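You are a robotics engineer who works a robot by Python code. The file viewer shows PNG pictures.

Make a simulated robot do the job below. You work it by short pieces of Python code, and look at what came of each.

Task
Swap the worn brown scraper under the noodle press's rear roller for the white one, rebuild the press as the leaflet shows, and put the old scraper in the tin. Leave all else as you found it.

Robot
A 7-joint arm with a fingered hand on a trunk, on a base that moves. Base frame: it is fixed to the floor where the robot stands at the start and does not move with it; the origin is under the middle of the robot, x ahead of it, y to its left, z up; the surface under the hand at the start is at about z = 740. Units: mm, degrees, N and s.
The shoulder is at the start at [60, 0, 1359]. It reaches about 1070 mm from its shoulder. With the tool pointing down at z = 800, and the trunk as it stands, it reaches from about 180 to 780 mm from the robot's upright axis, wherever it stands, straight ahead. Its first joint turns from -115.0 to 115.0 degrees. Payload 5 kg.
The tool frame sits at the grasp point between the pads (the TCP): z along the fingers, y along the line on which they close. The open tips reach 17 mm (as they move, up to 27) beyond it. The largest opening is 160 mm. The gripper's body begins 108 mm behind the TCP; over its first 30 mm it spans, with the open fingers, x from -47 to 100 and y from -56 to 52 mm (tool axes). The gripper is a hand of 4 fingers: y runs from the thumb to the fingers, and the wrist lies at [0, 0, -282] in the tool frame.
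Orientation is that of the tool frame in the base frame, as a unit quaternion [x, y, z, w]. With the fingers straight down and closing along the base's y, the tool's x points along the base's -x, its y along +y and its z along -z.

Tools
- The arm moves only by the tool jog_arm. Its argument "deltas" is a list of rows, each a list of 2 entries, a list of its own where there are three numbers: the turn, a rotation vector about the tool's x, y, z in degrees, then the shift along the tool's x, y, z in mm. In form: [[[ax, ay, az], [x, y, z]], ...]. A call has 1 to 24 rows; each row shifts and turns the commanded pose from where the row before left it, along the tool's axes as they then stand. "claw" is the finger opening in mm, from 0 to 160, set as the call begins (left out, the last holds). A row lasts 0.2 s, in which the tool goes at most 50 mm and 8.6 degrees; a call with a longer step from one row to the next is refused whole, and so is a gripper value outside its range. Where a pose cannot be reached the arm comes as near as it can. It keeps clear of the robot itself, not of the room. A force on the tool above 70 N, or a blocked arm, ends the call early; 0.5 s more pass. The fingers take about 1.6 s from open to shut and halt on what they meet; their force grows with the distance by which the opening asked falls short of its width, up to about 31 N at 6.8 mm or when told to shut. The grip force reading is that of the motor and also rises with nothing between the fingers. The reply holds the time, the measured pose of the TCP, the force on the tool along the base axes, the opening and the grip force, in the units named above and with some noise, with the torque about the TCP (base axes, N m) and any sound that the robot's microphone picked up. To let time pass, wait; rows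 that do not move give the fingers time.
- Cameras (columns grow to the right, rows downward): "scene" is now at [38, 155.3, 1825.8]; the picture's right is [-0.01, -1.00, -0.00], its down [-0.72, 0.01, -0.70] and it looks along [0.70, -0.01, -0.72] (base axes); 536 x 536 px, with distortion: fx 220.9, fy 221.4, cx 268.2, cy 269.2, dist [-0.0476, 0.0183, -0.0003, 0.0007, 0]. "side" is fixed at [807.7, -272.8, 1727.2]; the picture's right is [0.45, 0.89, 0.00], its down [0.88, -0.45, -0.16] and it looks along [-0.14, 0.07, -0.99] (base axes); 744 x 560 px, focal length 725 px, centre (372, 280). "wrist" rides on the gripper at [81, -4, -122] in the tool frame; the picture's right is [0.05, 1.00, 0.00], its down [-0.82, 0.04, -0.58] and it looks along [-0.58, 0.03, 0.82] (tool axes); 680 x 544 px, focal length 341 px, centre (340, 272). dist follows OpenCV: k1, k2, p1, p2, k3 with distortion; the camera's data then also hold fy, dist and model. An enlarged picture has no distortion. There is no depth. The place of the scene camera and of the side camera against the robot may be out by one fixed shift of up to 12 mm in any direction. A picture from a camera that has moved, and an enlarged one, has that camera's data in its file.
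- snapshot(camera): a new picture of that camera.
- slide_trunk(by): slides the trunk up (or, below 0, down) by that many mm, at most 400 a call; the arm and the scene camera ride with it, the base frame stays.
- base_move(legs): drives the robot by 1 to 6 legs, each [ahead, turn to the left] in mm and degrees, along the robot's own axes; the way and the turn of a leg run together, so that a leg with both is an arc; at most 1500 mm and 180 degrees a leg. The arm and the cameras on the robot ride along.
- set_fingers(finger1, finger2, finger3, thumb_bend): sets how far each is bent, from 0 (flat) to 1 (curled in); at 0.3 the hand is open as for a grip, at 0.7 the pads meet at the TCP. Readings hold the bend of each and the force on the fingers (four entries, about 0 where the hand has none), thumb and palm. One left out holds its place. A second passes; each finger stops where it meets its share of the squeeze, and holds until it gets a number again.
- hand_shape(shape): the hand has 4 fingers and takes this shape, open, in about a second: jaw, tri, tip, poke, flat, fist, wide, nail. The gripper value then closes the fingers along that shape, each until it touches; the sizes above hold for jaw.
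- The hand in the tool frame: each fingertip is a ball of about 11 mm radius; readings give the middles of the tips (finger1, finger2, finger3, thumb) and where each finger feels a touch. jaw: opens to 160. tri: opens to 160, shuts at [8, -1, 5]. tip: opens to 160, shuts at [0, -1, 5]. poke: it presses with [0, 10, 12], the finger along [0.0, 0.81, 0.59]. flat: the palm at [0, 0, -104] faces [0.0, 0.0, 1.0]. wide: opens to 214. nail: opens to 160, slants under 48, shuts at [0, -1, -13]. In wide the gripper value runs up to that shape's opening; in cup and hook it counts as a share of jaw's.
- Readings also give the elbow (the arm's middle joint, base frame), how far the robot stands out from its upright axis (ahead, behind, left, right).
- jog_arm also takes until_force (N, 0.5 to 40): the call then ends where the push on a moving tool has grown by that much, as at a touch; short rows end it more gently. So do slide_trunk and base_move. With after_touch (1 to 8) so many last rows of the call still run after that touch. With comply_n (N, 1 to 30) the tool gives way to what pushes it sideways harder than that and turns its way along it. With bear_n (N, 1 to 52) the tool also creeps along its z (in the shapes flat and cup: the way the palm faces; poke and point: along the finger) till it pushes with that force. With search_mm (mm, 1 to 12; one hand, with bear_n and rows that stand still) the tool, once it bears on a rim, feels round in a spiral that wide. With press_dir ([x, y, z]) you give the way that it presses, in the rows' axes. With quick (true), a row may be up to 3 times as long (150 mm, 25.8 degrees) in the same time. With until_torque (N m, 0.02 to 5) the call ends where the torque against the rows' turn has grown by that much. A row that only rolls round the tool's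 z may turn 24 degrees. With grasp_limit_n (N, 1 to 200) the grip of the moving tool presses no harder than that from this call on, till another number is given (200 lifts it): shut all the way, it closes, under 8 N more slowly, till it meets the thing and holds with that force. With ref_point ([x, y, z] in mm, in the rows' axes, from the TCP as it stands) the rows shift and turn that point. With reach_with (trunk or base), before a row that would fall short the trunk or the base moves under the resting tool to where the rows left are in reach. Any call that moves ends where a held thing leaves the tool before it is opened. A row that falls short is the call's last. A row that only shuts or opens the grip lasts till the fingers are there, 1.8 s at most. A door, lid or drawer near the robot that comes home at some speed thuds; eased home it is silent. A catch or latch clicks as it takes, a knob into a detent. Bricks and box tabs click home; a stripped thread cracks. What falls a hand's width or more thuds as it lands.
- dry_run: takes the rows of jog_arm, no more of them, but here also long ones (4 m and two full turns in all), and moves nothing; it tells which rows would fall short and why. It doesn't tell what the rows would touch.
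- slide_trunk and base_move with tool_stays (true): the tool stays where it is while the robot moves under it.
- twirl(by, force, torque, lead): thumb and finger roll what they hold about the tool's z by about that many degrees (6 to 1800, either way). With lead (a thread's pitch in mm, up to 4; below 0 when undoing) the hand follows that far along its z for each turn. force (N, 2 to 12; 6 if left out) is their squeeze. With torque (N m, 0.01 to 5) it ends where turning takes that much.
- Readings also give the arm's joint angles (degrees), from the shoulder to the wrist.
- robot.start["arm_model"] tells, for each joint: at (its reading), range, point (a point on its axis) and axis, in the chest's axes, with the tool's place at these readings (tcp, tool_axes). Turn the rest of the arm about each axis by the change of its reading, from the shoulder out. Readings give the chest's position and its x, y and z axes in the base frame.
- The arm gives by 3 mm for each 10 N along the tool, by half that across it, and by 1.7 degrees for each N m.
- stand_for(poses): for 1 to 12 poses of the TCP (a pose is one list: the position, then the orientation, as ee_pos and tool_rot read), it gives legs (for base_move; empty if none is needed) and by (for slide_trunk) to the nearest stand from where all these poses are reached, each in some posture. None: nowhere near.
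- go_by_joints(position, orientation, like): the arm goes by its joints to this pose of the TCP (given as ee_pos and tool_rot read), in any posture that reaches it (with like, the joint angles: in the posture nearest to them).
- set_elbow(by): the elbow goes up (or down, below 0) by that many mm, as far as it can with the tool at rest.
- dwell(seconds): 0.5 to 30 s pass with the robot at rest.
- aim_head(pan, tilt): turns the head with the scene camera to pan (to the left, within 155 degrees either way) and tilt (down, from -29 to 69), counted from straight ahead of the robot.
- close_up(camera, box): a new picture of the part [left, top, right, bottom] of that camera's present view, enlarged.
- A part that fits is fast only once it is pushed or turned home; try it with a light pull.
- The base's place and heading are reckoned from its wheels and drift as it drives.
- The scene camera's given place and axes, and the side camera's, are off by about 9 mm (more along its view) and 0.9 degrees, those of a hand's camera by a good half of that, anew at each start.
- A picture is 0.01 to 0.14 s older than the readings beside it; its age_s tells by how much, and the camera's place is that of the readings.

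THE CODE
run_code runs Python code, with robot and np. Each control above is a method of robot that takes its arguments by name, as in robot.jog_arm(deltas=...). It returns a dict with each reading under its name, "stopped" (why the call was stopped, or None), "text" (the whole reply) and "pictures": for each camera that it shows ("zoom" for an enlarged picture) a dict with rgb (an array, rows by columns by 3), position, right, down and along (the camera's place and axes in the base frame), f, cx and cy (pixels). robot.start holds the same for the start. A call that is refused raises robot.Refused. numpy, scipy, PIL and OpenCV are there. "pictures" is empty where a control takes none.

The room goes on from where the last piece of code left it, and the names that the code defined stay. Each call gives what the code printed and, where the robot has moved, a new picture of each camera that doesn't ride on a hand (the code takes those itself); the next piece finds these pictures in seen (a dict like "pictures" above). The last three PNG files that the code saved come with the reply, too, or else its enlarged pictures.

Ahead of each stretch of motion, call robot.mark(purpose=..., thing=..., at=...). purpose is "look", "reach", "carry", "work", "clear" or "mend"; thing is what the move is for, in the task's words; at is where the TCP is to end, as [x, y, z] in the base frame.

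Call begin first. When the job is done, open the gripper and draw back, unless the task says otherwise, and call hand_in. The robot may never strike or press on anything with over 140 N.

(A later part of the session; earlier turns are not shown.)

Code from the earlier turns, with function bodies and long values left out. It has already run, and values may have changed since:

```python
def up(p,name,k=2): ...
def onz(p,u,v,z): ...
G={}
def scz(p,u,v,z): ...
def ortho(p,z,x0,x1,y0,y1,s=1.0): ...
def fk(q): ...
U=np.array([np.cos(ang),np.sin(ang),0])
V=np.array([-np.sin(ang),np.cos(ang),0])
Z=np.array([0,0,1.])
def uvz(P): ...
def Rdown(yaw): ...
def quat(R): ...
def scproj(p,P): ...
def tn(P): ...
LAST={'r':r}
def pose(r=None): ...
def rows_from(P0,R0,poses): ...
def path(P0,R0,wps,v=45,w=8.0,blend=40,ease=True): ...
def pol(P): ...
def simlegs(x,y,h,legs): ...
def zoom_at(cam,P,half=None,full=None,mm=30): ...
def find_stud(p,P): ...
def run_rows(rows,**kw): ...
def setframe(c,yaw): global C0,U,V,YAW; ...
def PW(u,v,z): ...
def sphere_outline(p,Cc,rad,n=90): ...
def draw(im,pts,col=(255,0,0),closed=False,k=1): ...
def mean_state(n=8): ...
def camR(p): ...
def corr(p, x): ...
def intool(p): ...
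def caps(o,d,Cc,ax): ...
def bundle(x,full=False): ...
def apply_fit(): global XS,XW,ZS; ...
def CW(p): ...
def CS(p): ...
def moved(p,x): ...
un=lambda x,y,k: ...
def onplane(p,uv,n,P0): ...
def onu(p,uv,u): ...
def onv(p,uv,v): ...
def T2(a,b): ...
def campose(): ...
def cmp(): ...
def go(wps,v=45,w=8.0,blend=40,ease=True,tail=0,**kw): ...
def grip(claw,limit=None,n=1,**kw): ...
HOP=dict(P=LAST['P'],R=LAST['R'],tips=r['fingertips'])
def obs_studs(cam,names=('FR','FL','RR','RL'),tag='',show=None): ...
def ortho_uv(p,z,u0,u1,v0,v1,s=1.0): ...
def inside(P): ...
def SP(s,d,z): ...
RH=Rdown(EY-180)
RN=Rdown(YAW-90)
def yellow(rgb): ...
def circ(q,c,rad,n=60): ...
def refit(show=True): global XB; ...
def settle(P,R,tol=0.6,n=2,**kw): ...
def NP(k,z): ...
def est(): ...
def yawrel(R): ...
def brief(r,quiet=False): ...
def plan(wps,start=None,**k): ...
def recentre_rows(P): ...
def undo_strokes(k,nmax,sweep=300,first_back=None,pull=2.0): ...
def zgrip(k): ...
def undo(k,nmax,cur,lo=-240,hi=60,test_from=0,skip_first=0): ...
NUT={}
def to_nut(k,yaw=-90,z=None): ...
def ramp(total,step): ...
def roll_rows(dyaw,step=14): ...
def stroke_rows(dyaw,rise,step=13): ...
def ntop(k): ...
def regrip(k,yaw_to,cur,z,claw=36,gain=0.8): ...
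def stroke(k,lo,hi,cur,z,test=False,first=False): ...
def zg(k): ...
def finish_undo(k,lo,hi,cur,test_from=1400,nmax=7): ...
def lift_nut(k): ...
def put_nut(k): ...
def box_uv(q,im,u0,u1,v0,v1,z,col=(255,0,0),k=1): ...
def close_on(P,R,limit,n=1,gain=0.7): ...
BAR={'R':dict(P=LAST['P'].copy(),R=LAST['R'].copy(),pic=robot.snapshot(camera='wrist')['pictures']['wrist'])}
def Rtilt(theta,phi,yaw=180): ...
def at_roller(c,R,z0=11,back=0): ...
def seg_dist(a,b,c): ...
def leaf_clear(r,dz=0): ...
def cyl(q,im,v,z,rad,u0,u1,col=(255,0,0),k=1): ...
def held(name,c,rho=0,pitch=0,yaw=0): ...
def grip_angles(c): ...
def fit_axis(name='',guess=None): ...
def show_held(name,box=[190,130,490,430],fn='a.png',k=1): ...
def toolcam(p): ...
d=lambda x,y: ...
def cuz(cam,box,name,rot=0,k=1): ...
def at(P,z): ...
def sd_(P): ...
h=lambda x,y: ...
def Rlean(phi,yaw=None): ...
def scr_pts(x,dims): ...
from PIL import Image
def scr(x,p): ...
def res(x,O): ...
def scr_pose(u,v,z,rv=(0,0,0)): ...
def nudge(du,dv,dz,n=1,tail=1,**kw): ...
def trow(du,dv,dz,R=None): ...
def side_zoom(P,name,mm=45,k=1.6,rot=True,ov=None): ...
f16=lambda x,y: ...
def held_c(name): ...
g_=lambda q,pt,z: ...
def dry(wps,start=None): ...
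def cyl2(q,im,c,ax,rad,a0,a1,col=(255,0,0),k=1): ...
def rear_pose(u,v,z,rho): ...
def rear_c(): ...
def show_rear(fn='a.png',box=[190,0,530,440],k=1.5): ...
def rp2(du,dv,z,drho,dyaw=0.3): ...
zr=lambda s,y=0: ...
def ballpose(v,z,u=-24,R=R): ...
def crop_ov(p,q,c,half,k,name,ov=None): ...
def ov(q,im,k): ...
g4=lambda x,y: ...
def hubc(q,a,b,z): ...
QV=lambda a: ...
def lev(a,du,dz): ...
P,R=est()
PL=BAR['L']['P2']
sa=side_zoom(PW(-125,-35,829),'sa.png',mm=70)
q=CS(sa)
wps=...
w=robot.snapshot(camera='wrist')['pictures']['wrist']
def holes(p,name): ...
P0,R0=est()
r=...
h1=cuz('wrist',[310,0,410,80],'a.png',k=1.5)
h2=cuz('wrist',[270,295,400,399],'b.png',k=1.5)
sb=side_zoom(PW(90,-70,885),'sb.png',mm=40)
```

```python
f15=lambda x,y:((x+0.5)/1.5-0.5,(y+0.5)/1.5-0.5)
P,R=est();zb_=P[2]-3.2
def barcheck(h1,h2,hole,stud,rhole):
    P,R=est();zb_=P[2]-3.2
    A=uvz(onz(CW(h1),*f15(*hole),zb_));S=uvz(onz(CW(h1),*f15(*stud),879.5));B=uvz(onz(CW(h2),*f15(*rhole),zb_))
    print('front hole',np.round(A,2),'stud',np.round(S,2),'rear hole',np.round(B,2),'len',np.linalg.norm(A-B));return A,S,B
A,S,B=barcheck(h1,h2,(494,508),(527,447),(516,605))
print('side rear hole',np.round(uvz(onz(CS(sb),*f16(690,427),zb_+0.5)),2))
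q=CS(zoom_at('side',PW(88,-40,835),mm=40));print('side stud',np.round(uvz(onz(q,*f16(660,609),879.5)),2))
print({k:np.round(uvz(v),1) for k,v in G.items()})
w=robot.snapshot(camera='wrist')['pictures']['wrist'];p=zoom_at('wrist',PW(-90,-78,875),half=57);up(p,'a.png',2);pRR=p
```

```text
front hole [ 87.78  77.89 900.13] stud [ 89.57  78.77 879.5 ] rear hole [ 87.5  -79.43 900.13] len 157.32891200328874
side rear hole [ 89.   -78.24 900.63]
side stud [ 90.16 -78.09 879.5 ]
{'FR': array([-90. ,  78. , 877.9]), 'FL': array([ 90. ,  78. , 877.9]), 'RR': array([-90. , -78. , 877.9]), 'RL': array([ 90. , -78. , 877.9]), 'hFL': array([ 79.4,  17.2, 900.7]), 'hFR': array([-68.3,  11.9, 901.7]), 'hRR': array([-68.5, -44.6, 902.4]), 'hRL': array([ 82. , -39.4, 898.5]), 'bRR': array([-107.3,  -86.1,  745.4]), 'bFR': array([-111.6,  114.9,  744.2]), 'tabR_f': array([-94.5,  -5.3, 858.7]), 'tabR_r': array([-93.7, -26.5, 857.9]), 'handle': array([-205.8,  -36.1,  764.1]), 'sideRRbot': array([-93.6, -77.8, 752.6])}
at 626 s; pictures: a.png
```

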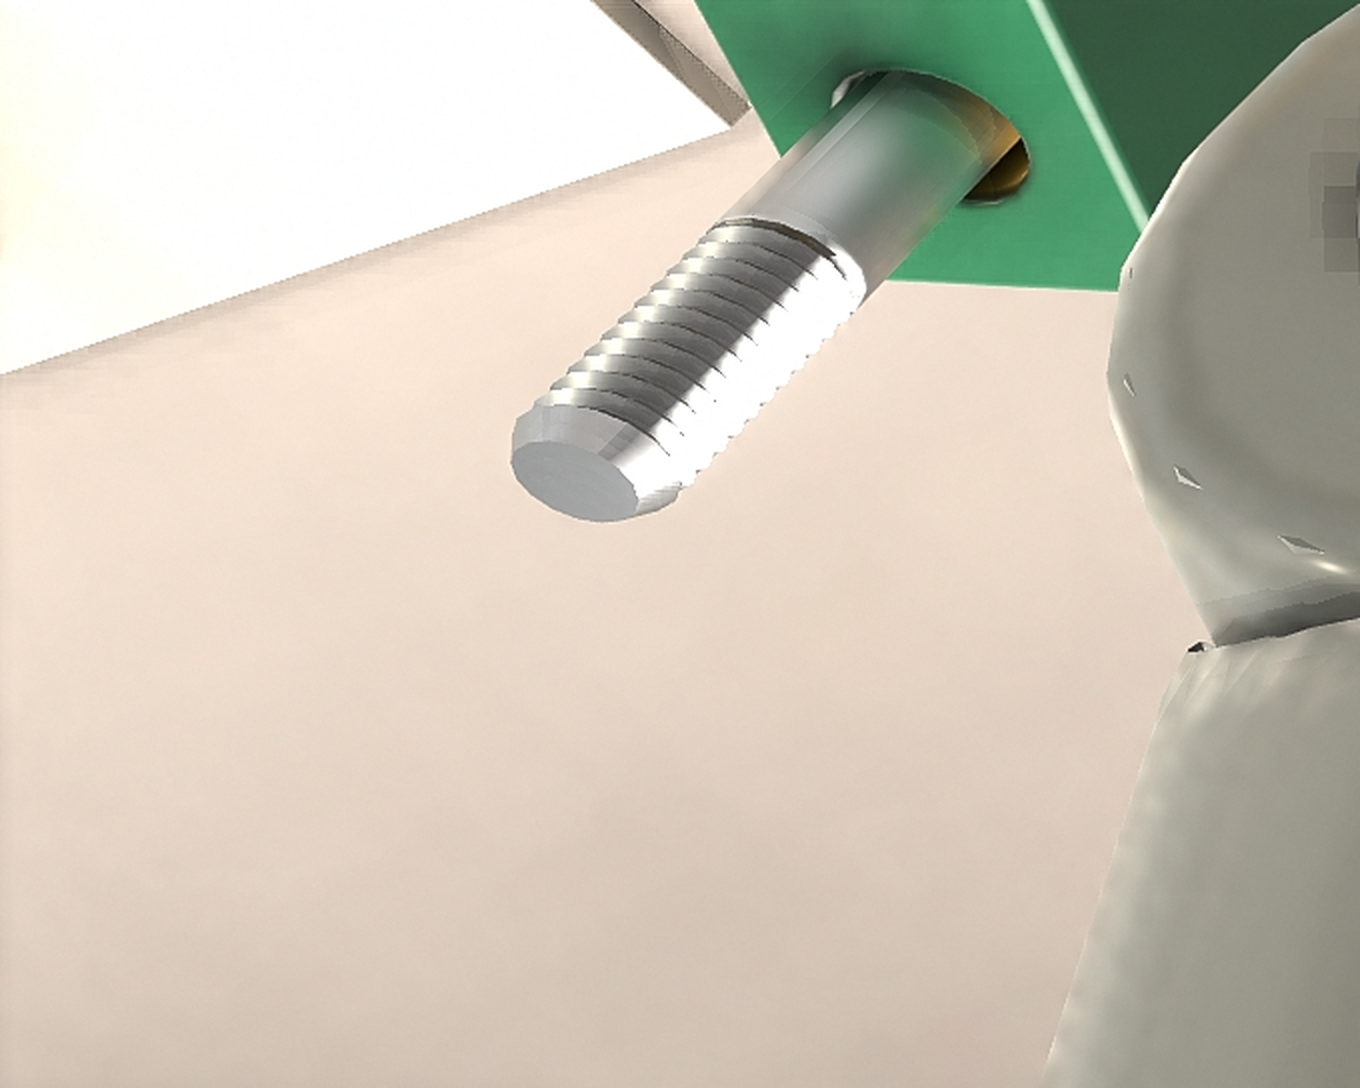

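```python
P,R=est()
rows=[trow(1.2,0.5,-2,R),trow(0.5,0.2,-3,R)]+[trow(0,0,-3,R)]*2+[trow(0,0,-4.5,R)]*5+[trow(0,0,-2.5,R)]*3
r=brief(robot.jog_arm(deltas=rows,until_force=5))
h1=cuz('wrist',[310,0,410,80],'a.png',k=1.2)
sb=side_zoom(PW(90,-60,865),'sb.png',mm=40)
p=zoom_at('scene',PW(90,0,860),half=24);up(p,'b.png',2)
```

```text
t 628.7 uvz [ 93.2   4.1 865.4] yaw -90.1 zdir [-0.  -0.3] F [-0.4  0.3  1. ] M [ 0.07 -0.01 -0.01] gap 15.4 grip 18.2 ff [5.7, 6.4, 5.5, 0.0, 18.2] q7 -34.0 STOP stopped in row 12: the force on the tool changed by as much as was ask
at 629 s; pictures: scene, side, a.png, sb.png, b.png
```

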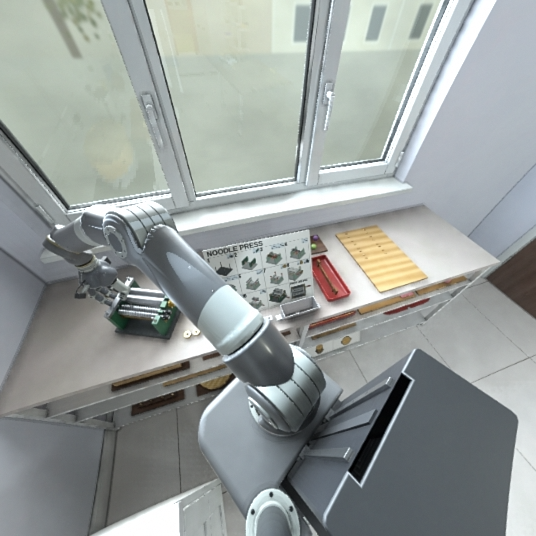

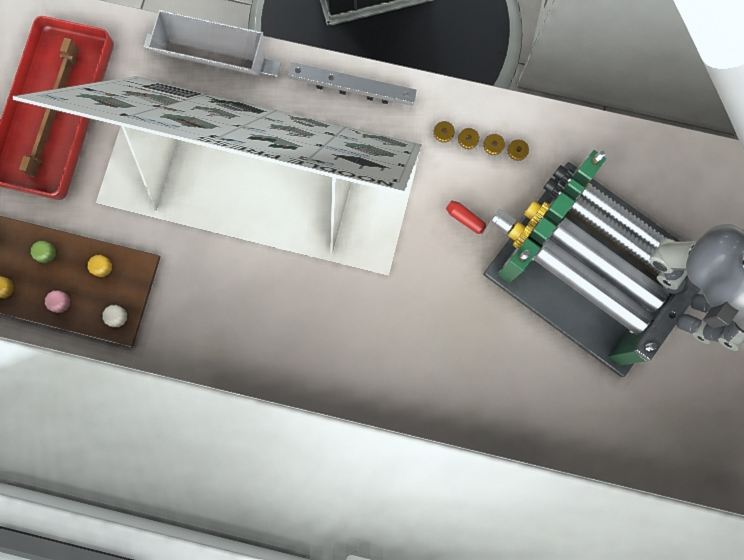

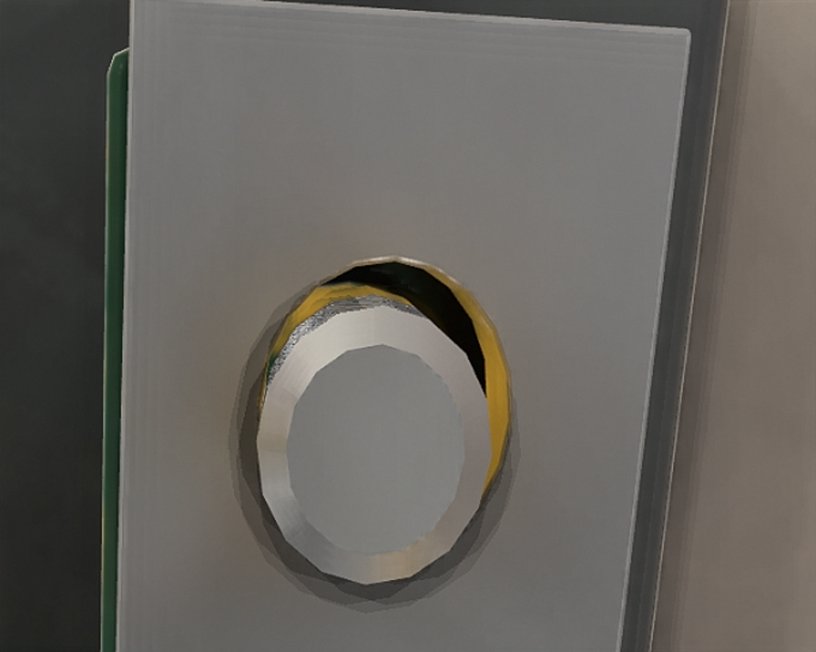

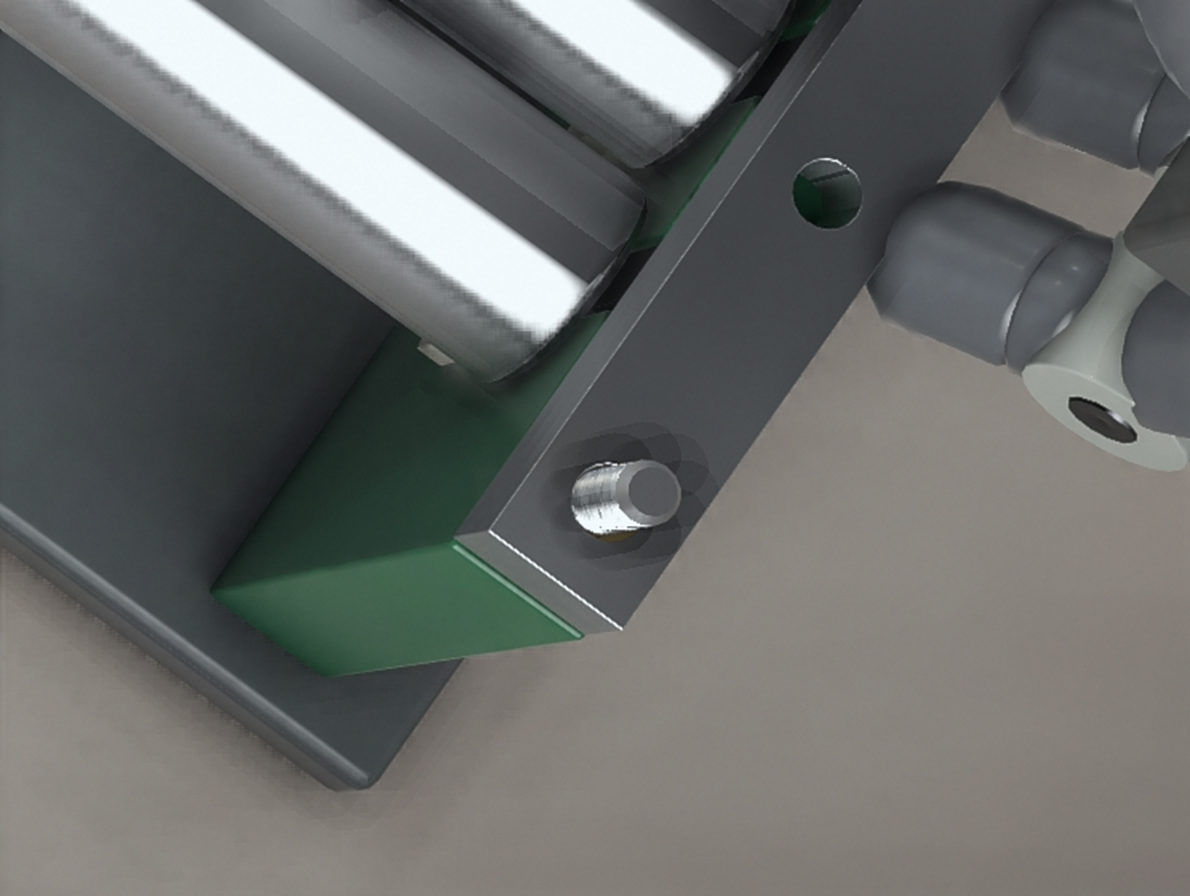

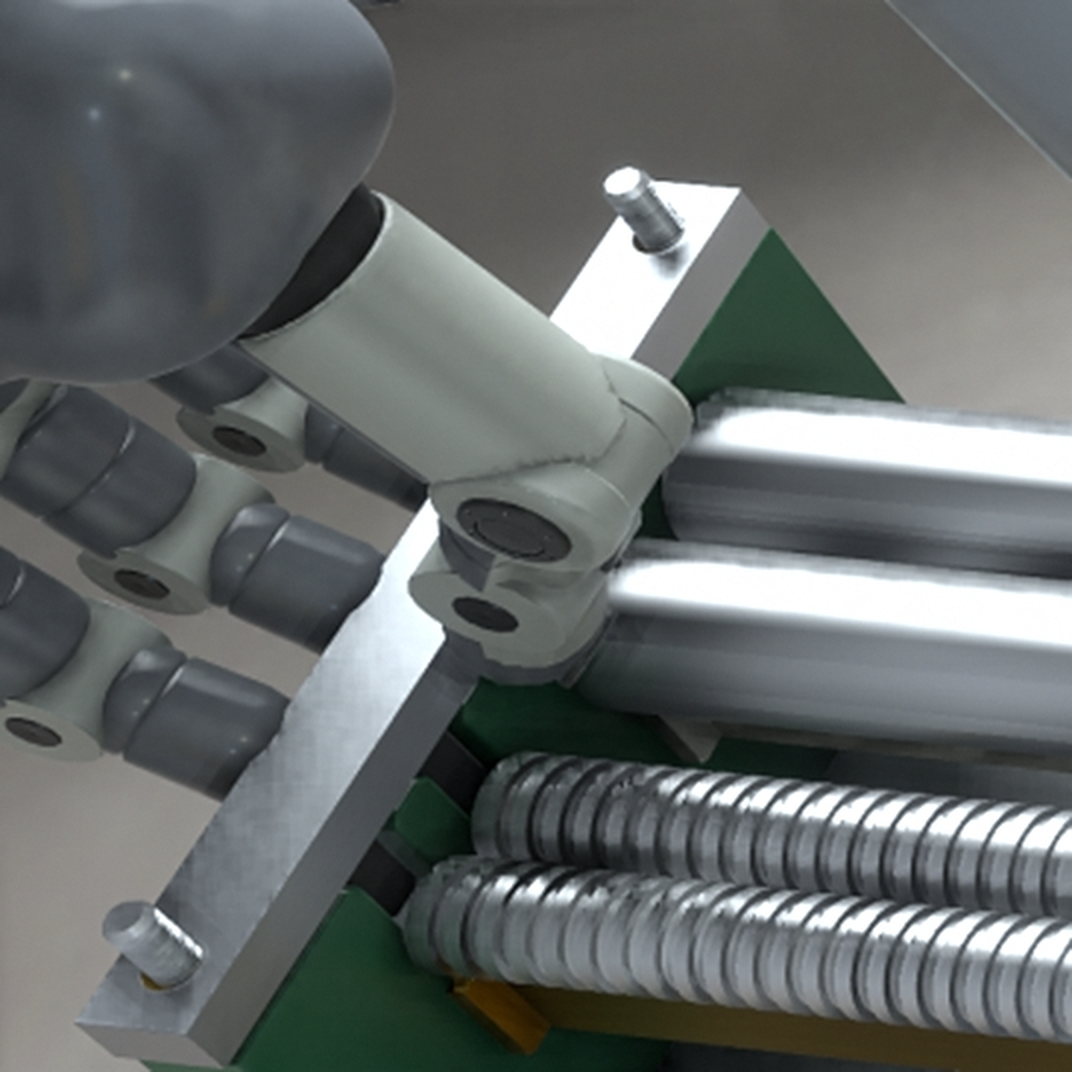

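```python
PR=BAR['R']['P2']
wps=[(PW(92,4,930),RN),(PW(-100,40,940),Rdown(YAW-112)),(PW(-215,50,925),Rdown(YAW-128)),(SP(-95,58,870),RH),(SP(-108,54,820),RH),(PR,RH)]
rr=dry(wps)
print(LAST['r']['chest position'],LAST['r']['joint angles'],LAST['r']['elbow'])
print([ (j['range'] if isinstance(j,dict) and 'range' in j else None) for j in (robot.start['arm_model']['joints'] if 'joints' in robot.start['arm_model'] else [])] or list(robot.start['arm_model']))
print({k:(np.round(uvz(v['P']),1),round(yawrel(v['R']),1),list(v)) for k,v in NUT.items()})
print(np.round(uvz(HOP['P2']),1),list(HOP))
```

```text
every row is in reach
fingertips at the last pose, as now bent (base frame): [[441.0, -87.0, 765.0], [421.0, -110.0, 765.0], [401.0, -132.0, 765.0], [392.0, -85.0, 767.0]]
[109.2, 119.3, 1122.7] [-3.0, 57.6, 20.3, 63.6, -40.0, 72.9, -34.0] [509.2, 58.5, 1300.9]
['at', 'range', 'point', 'axis', 'slides', 'tcp', 'tool_axes']
{'FR': (array([-178. ,   75.3,  759.3]), np.float64(11.6), ['P', 'R', 'pic']), 'FL': (array([-210.9,   60.2,  759.2]), np.float64(20.1), ['P', 'R', 'pic']), 'RL': (array([-243.2,   45.3,  759.7]), np.float64(24.2), ['P', 'R', 'pic']), 'RR': (array([-276.5,   31.1,  759.8]), np.float64(23.9), ['P', 'R', 'pic'])}
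[-607.2  -79.2  780.9] ['P', 'R', 'tips', 'pic', 'P2', 'R2']
at 629 s; pictures: scene, side
```

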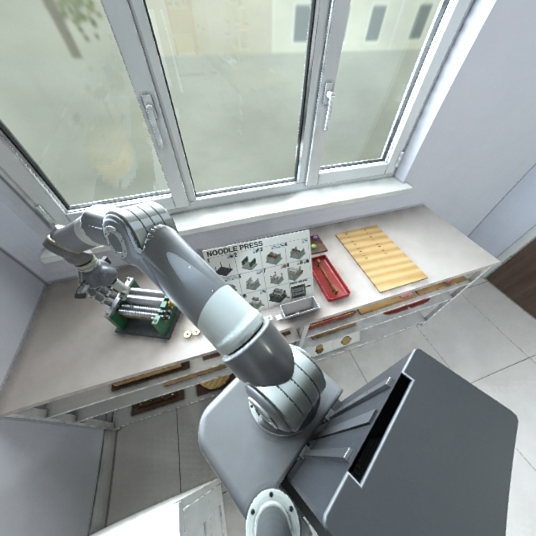

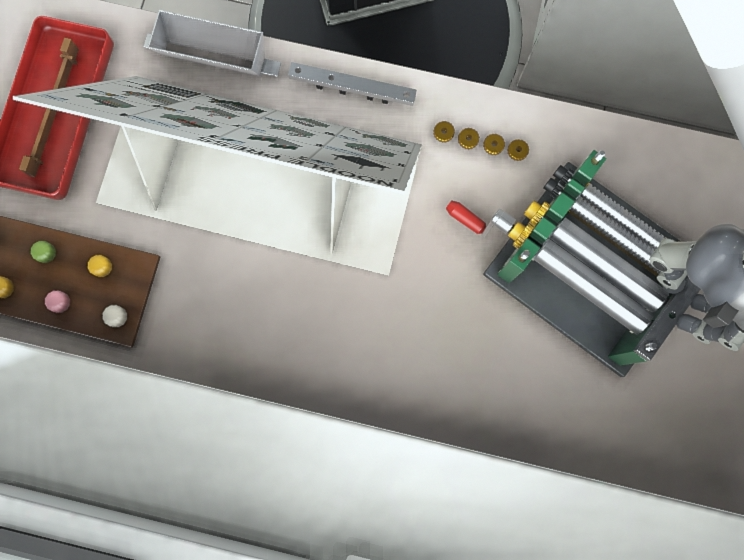

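```python
robot.mark(purpose='clear',thing='left bar',at=PW(92,4,900).tolist())
r=grip(30,n=1)
robot.mark(purpose='reach',thing='right bar',at=PR.tolist())
wps=[(PW(92,4,925),RN),(PW(-100,40,935),Rdown(YAW-112)),(PW(-215,50,915),Rdown(YAW-128)),(SP(-95,56,860),RH),(np.r_[PR[:2],825],RH),(np.r_[PR[:2],800],RH)]
r=go(wps,v=45,w=8,blend=25,claw=36,tail=1)
print(r['joint angles'],r['elbow'],r['chest position'])
w=robot.snapshot(camera='wrist')['pictures']['wrist'];up(w,'w.png')
```

```text
t 629.9 uvz [ 93.4   4.1 865.3] yaw -90.0 zdir [-0.1 -0.4] F [0.  0.  0.5] M [-0.01  0.    0.01] gap 29.8 grip 0.2 ff [0.0, 0.0, 0.1, 0.0, 0.1] q7 -33.9 
t 633.6 uvz [-416.8    5.9  799.1] yaw -155.7 zdir [-0.1  0.5] F [-0.6  0.3  0.1] M [ 0.03 -0.01 -0.01] gap 35.0 grip 0.1 ff [0.0, 0.0, 0.0, 0.0, 0.1] q7 1.3 
[29.8, 25.2, 2.4, 143.2, -7.9, 14.0, 1.3] [314.6, -28.7, 1458.2] [109.1, 119.4, 1122.8]
at 634 s; pictures: scene, side, w.png
```

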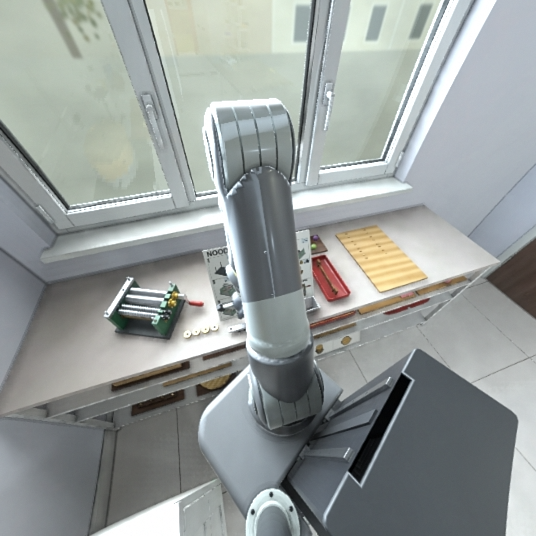

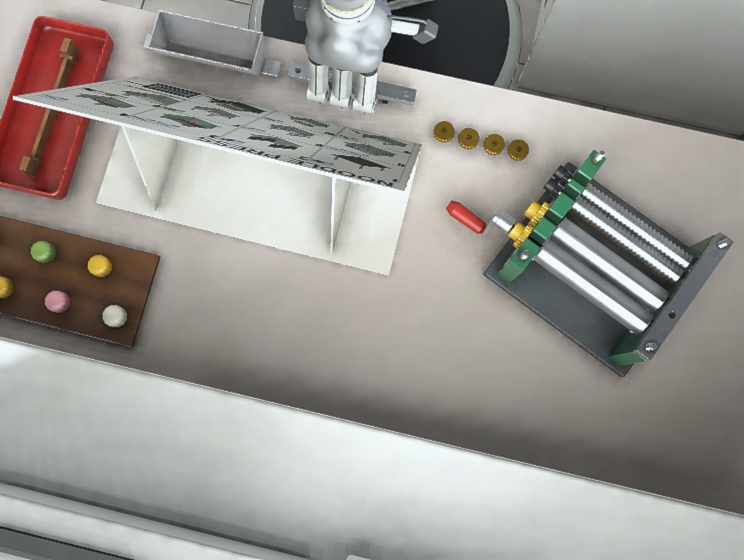

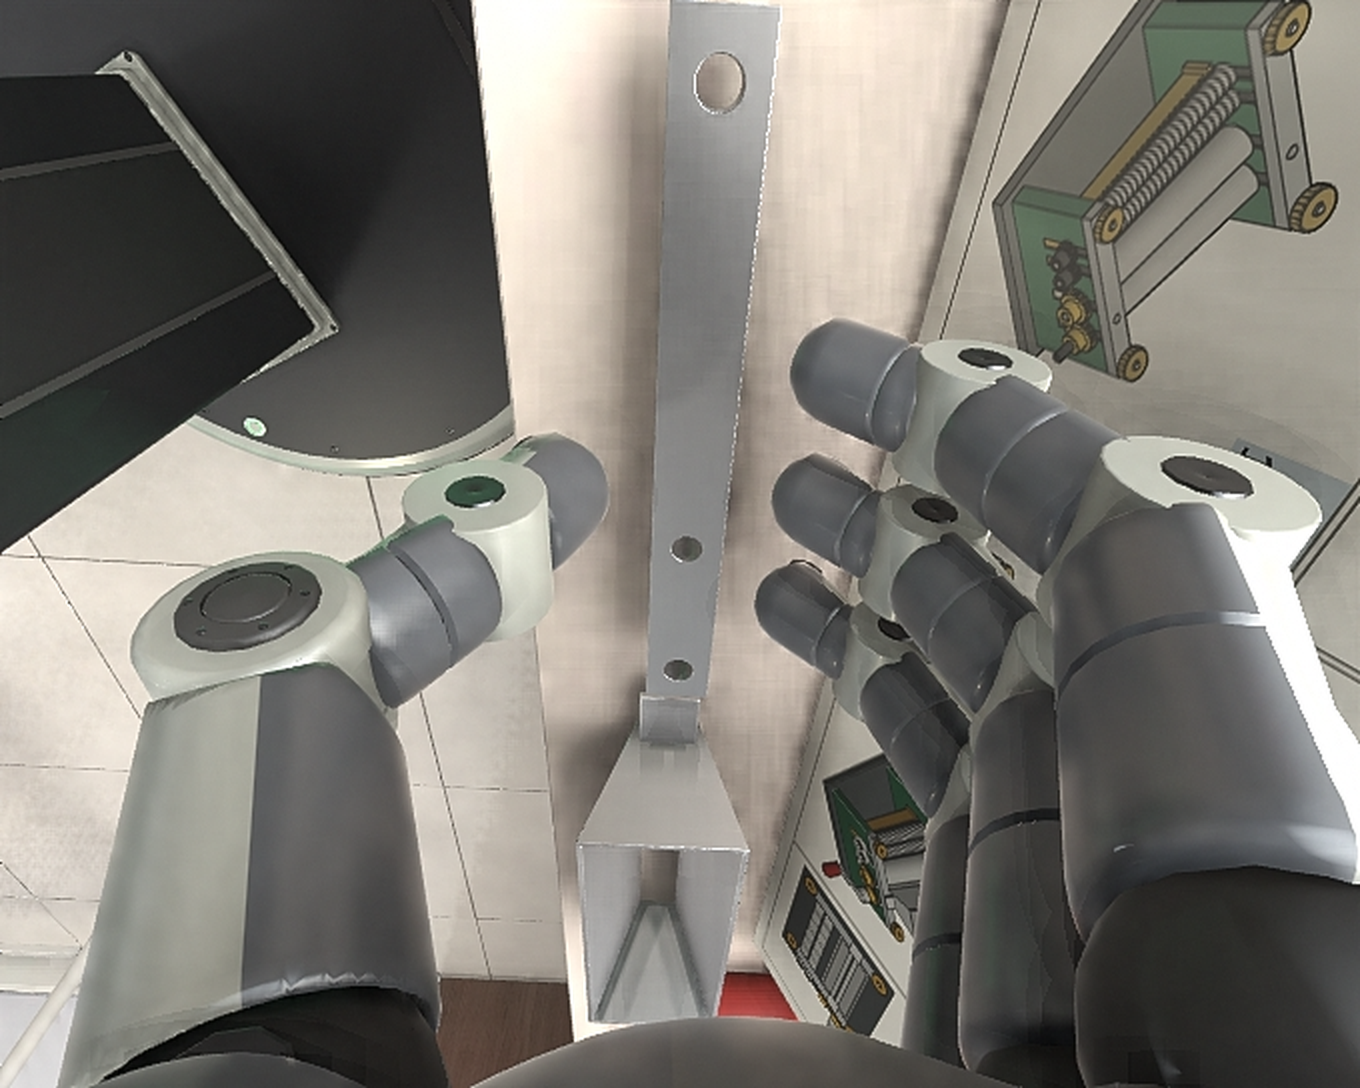

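```python
q=CW(w);f2=lambda x,y:((x+0.5)/2-0.5,(y+0.5)/2-0.5)
A=onz(q,*f2(720,82),767.5);B=onz(q,*f2(678,670),767.5);e=(A-B)/np.linalg.norm(A-B)
print(np.linalg.norm(A-B),np.degrees(np.arctan2(e@RH[:,1],e@RH[:,0])))
Pg=A-e*74+RH[:,1]*1.2;Pg[2]=770.5;print(np.round(uvz(Pg)-uvz(PR),1))
r=go([(Pg,RH)],v=11,until_force=5)
r=close_on(Pg,RH,18,n=4)
assert 12<r['finger_gap']<19
P0,R0=est()
robot.mark(purpose='carry',thing='right bar',at=PW(-90,4,866).tolist())
wps=[(P0+Z*50,R0),(SP(-95,58,870),RH),(PW(-215,50,925),Rdown(YAW-128)),(PW(-90,4,930),RN),(PW(-88.3,4,903),RN)]
r=go(wps,v=32,w=6,blend=20,tail=2)
h1=cuz('wrist',[310,0,410,80],'a.png',k=1.5);h2=cuz('wrist',[270,295,400,399],'b.png',k=1.5)
sb=side_zoom(PW(-90,-70,885),'sb.png',mm=40)
```

```text
157.6897544875739 0.012861983728774899
[ 0.3 -0.3 -0.2]
t 635.4 uvz [-413.3    6.2  771.4] yaw -155.8 zdir [-0.  -0.1] F [ 0.2  0.2 -0.7] M [-0.02  0.02  0.02] gap 35.0 grip 0.0 ff [0.0, 0.0, 0.0, 0.0, 0.0] q7 3.8 
t 636.8 uvz [-415.4    6.3  771. ] yaw -155.8 zdir [-0.1 -0.1] F [ 0.1 -0.   0.2] M [0.   0.   0.05] gap 16.2 grip 18.2 ff [5.2, 5.9, 5.2, 0.0, 16.2] q7 3.6 
   touch [[-384.0, 9.2, 765.0], [-411.9, -2.4, 764.5], [-438.7, -15.2, 765.4], [-419.8, 15.6, 766.8]]
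t 640.9 uvz [-89.3   3.  904.7] yaw -90.1 zdir [ 0.5 -0.2] F [ 0.2  0.1 -1.7] M [-0.02  0.01  0.01] gap 16.1 grip 17.9 ff [5.3, 6.1, 5.2, 0.0, 16.5] q7 -33.4
at 641 s; pictures: scene, side, a.png, b.png, sb.png
```

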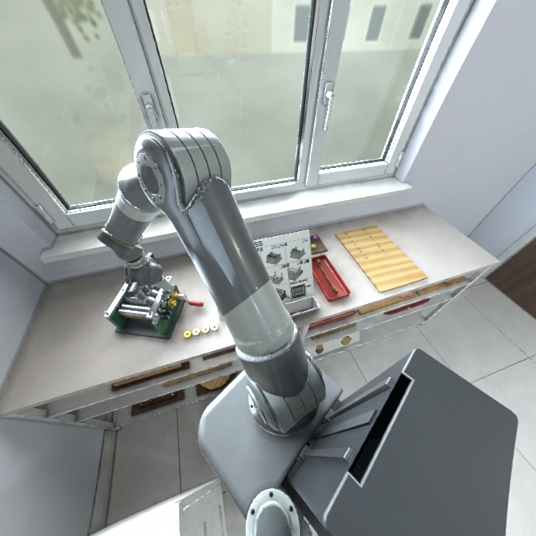

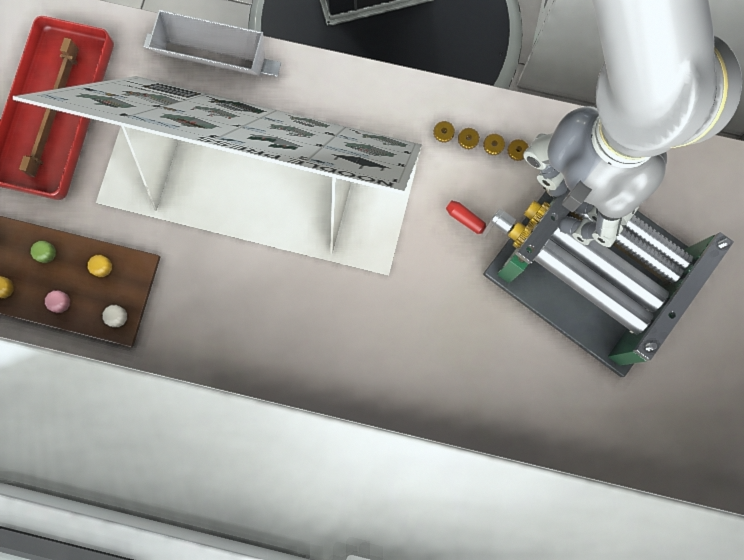

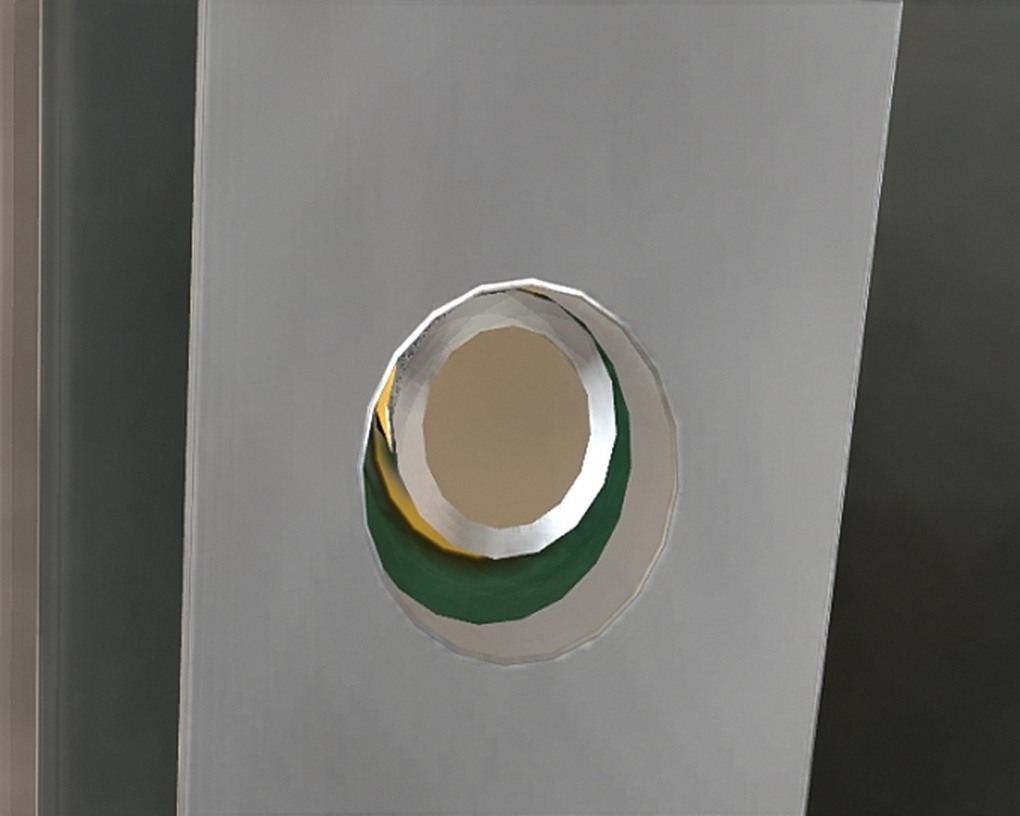

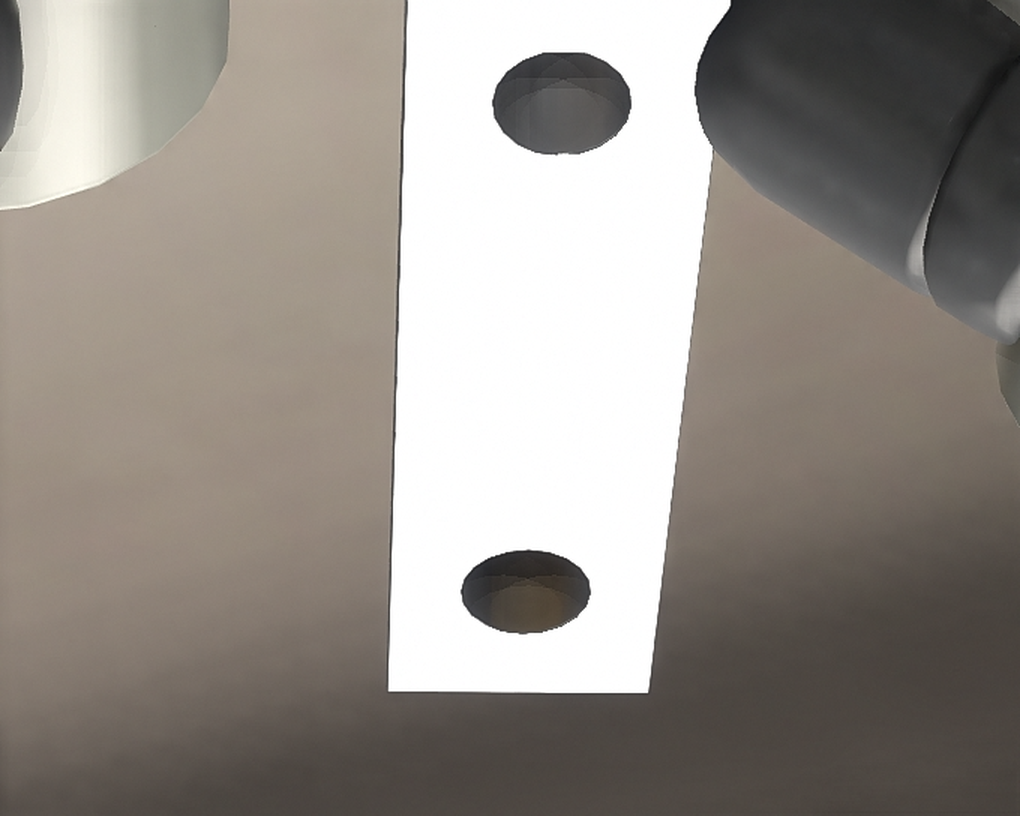

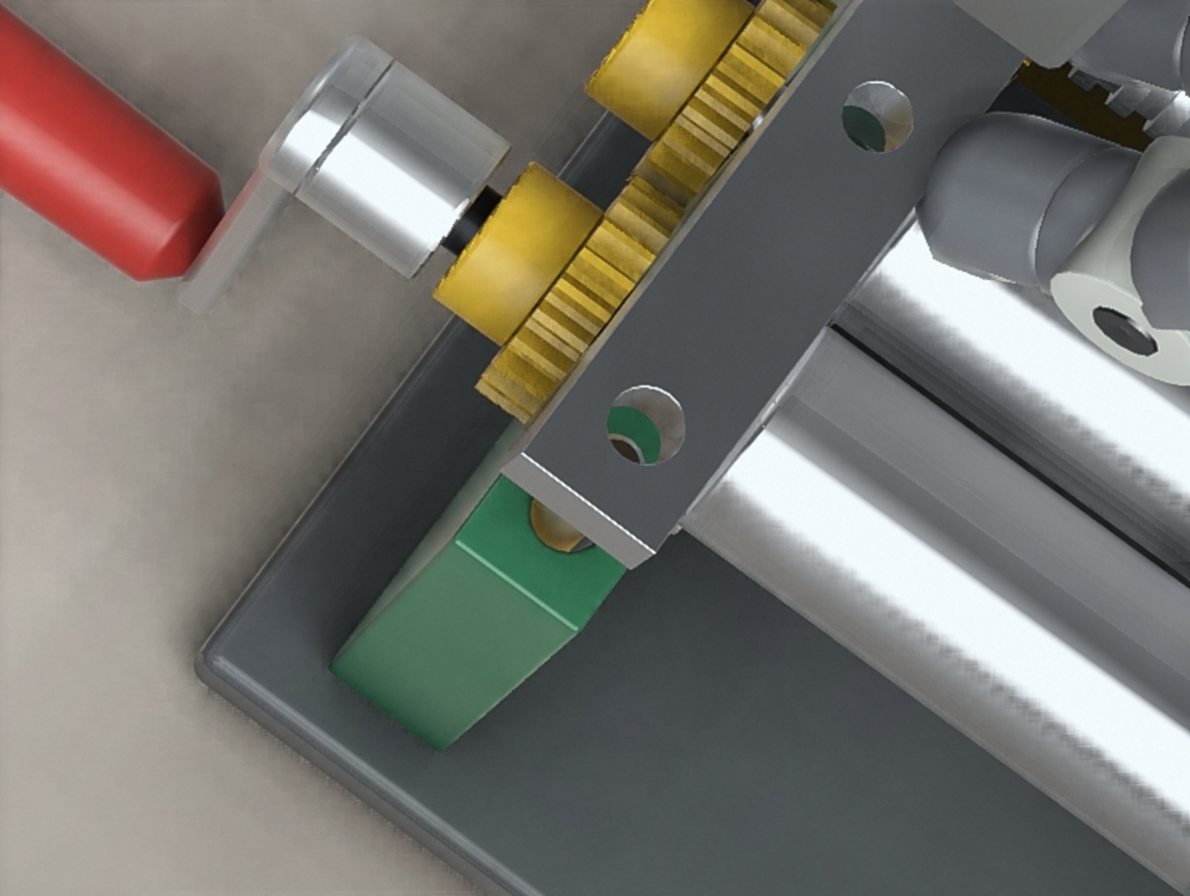

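```python
A,S,B=barcheck(h1,h2,(521,471),(507,426),(526,591))
P,R=est()
Hs=uvz(onz(CS(sb),*f16(646,425),P[2]-2.5));q=CS(zoom_at('side',PW(-100,-40,835),mm=45));Ss=uvz(onz(q,*f16(616,606),879.5));print(Hs,Ss)
e1=(S-A)[:2];e2=(Ss-Hs)[:2];print(e1,e2);e=(e1+e2)/2
assert np.abs(e1-e2).max()<1.5
rows=[trow(e[0]*0.7,e[1]*0.7,-2,R),trow(e[0]*0.3,e[1]*0.3,-3,R)]+[trow(0,0,-3,R)]*2+[trow(0,0,-4.5,R)]*5+[trow(0,0,-2.5,R)]*4
r=brief(robot.jog_arm(deltas=rows,until_force=5))
h1=cuz('wrist',[310,0,410,80],'a.png',k=1.2)
sb=side_zoom(PW(-90,-60,865),'sb.png',mm=40)
p=zoom_at('scene',PW(-90,0,860),half=24);up(p,'b.png',2)
```

```text
front hole [-89.62  77.69 901.46] stud [-89.04  78.18 879.5 ] rear hole [-90.18 -79.21 901.46] len 156.90940125181345
[-90.64 -78.1  902.16] [-89.92 -77.34 879.5 ]
[0.57 0.48] [0.72 0.77]
t 644.2 uvz [-87.5   4.5 866.3] yaw -90.2 zdir [ 0.6 -0.1] F [0.7 0.3 0.3] M [-0.02 -0.05 -0.01] gap 15.9 grip 17.9 ff [5.4, 6.0, 6.0, 0.1, 17.4] q7 -29.6 STOP stopped in row 13: the force on the tool changed by as much as was ask
at 644 s; pictures: scene, side, a.png, sb.png, b.png
```

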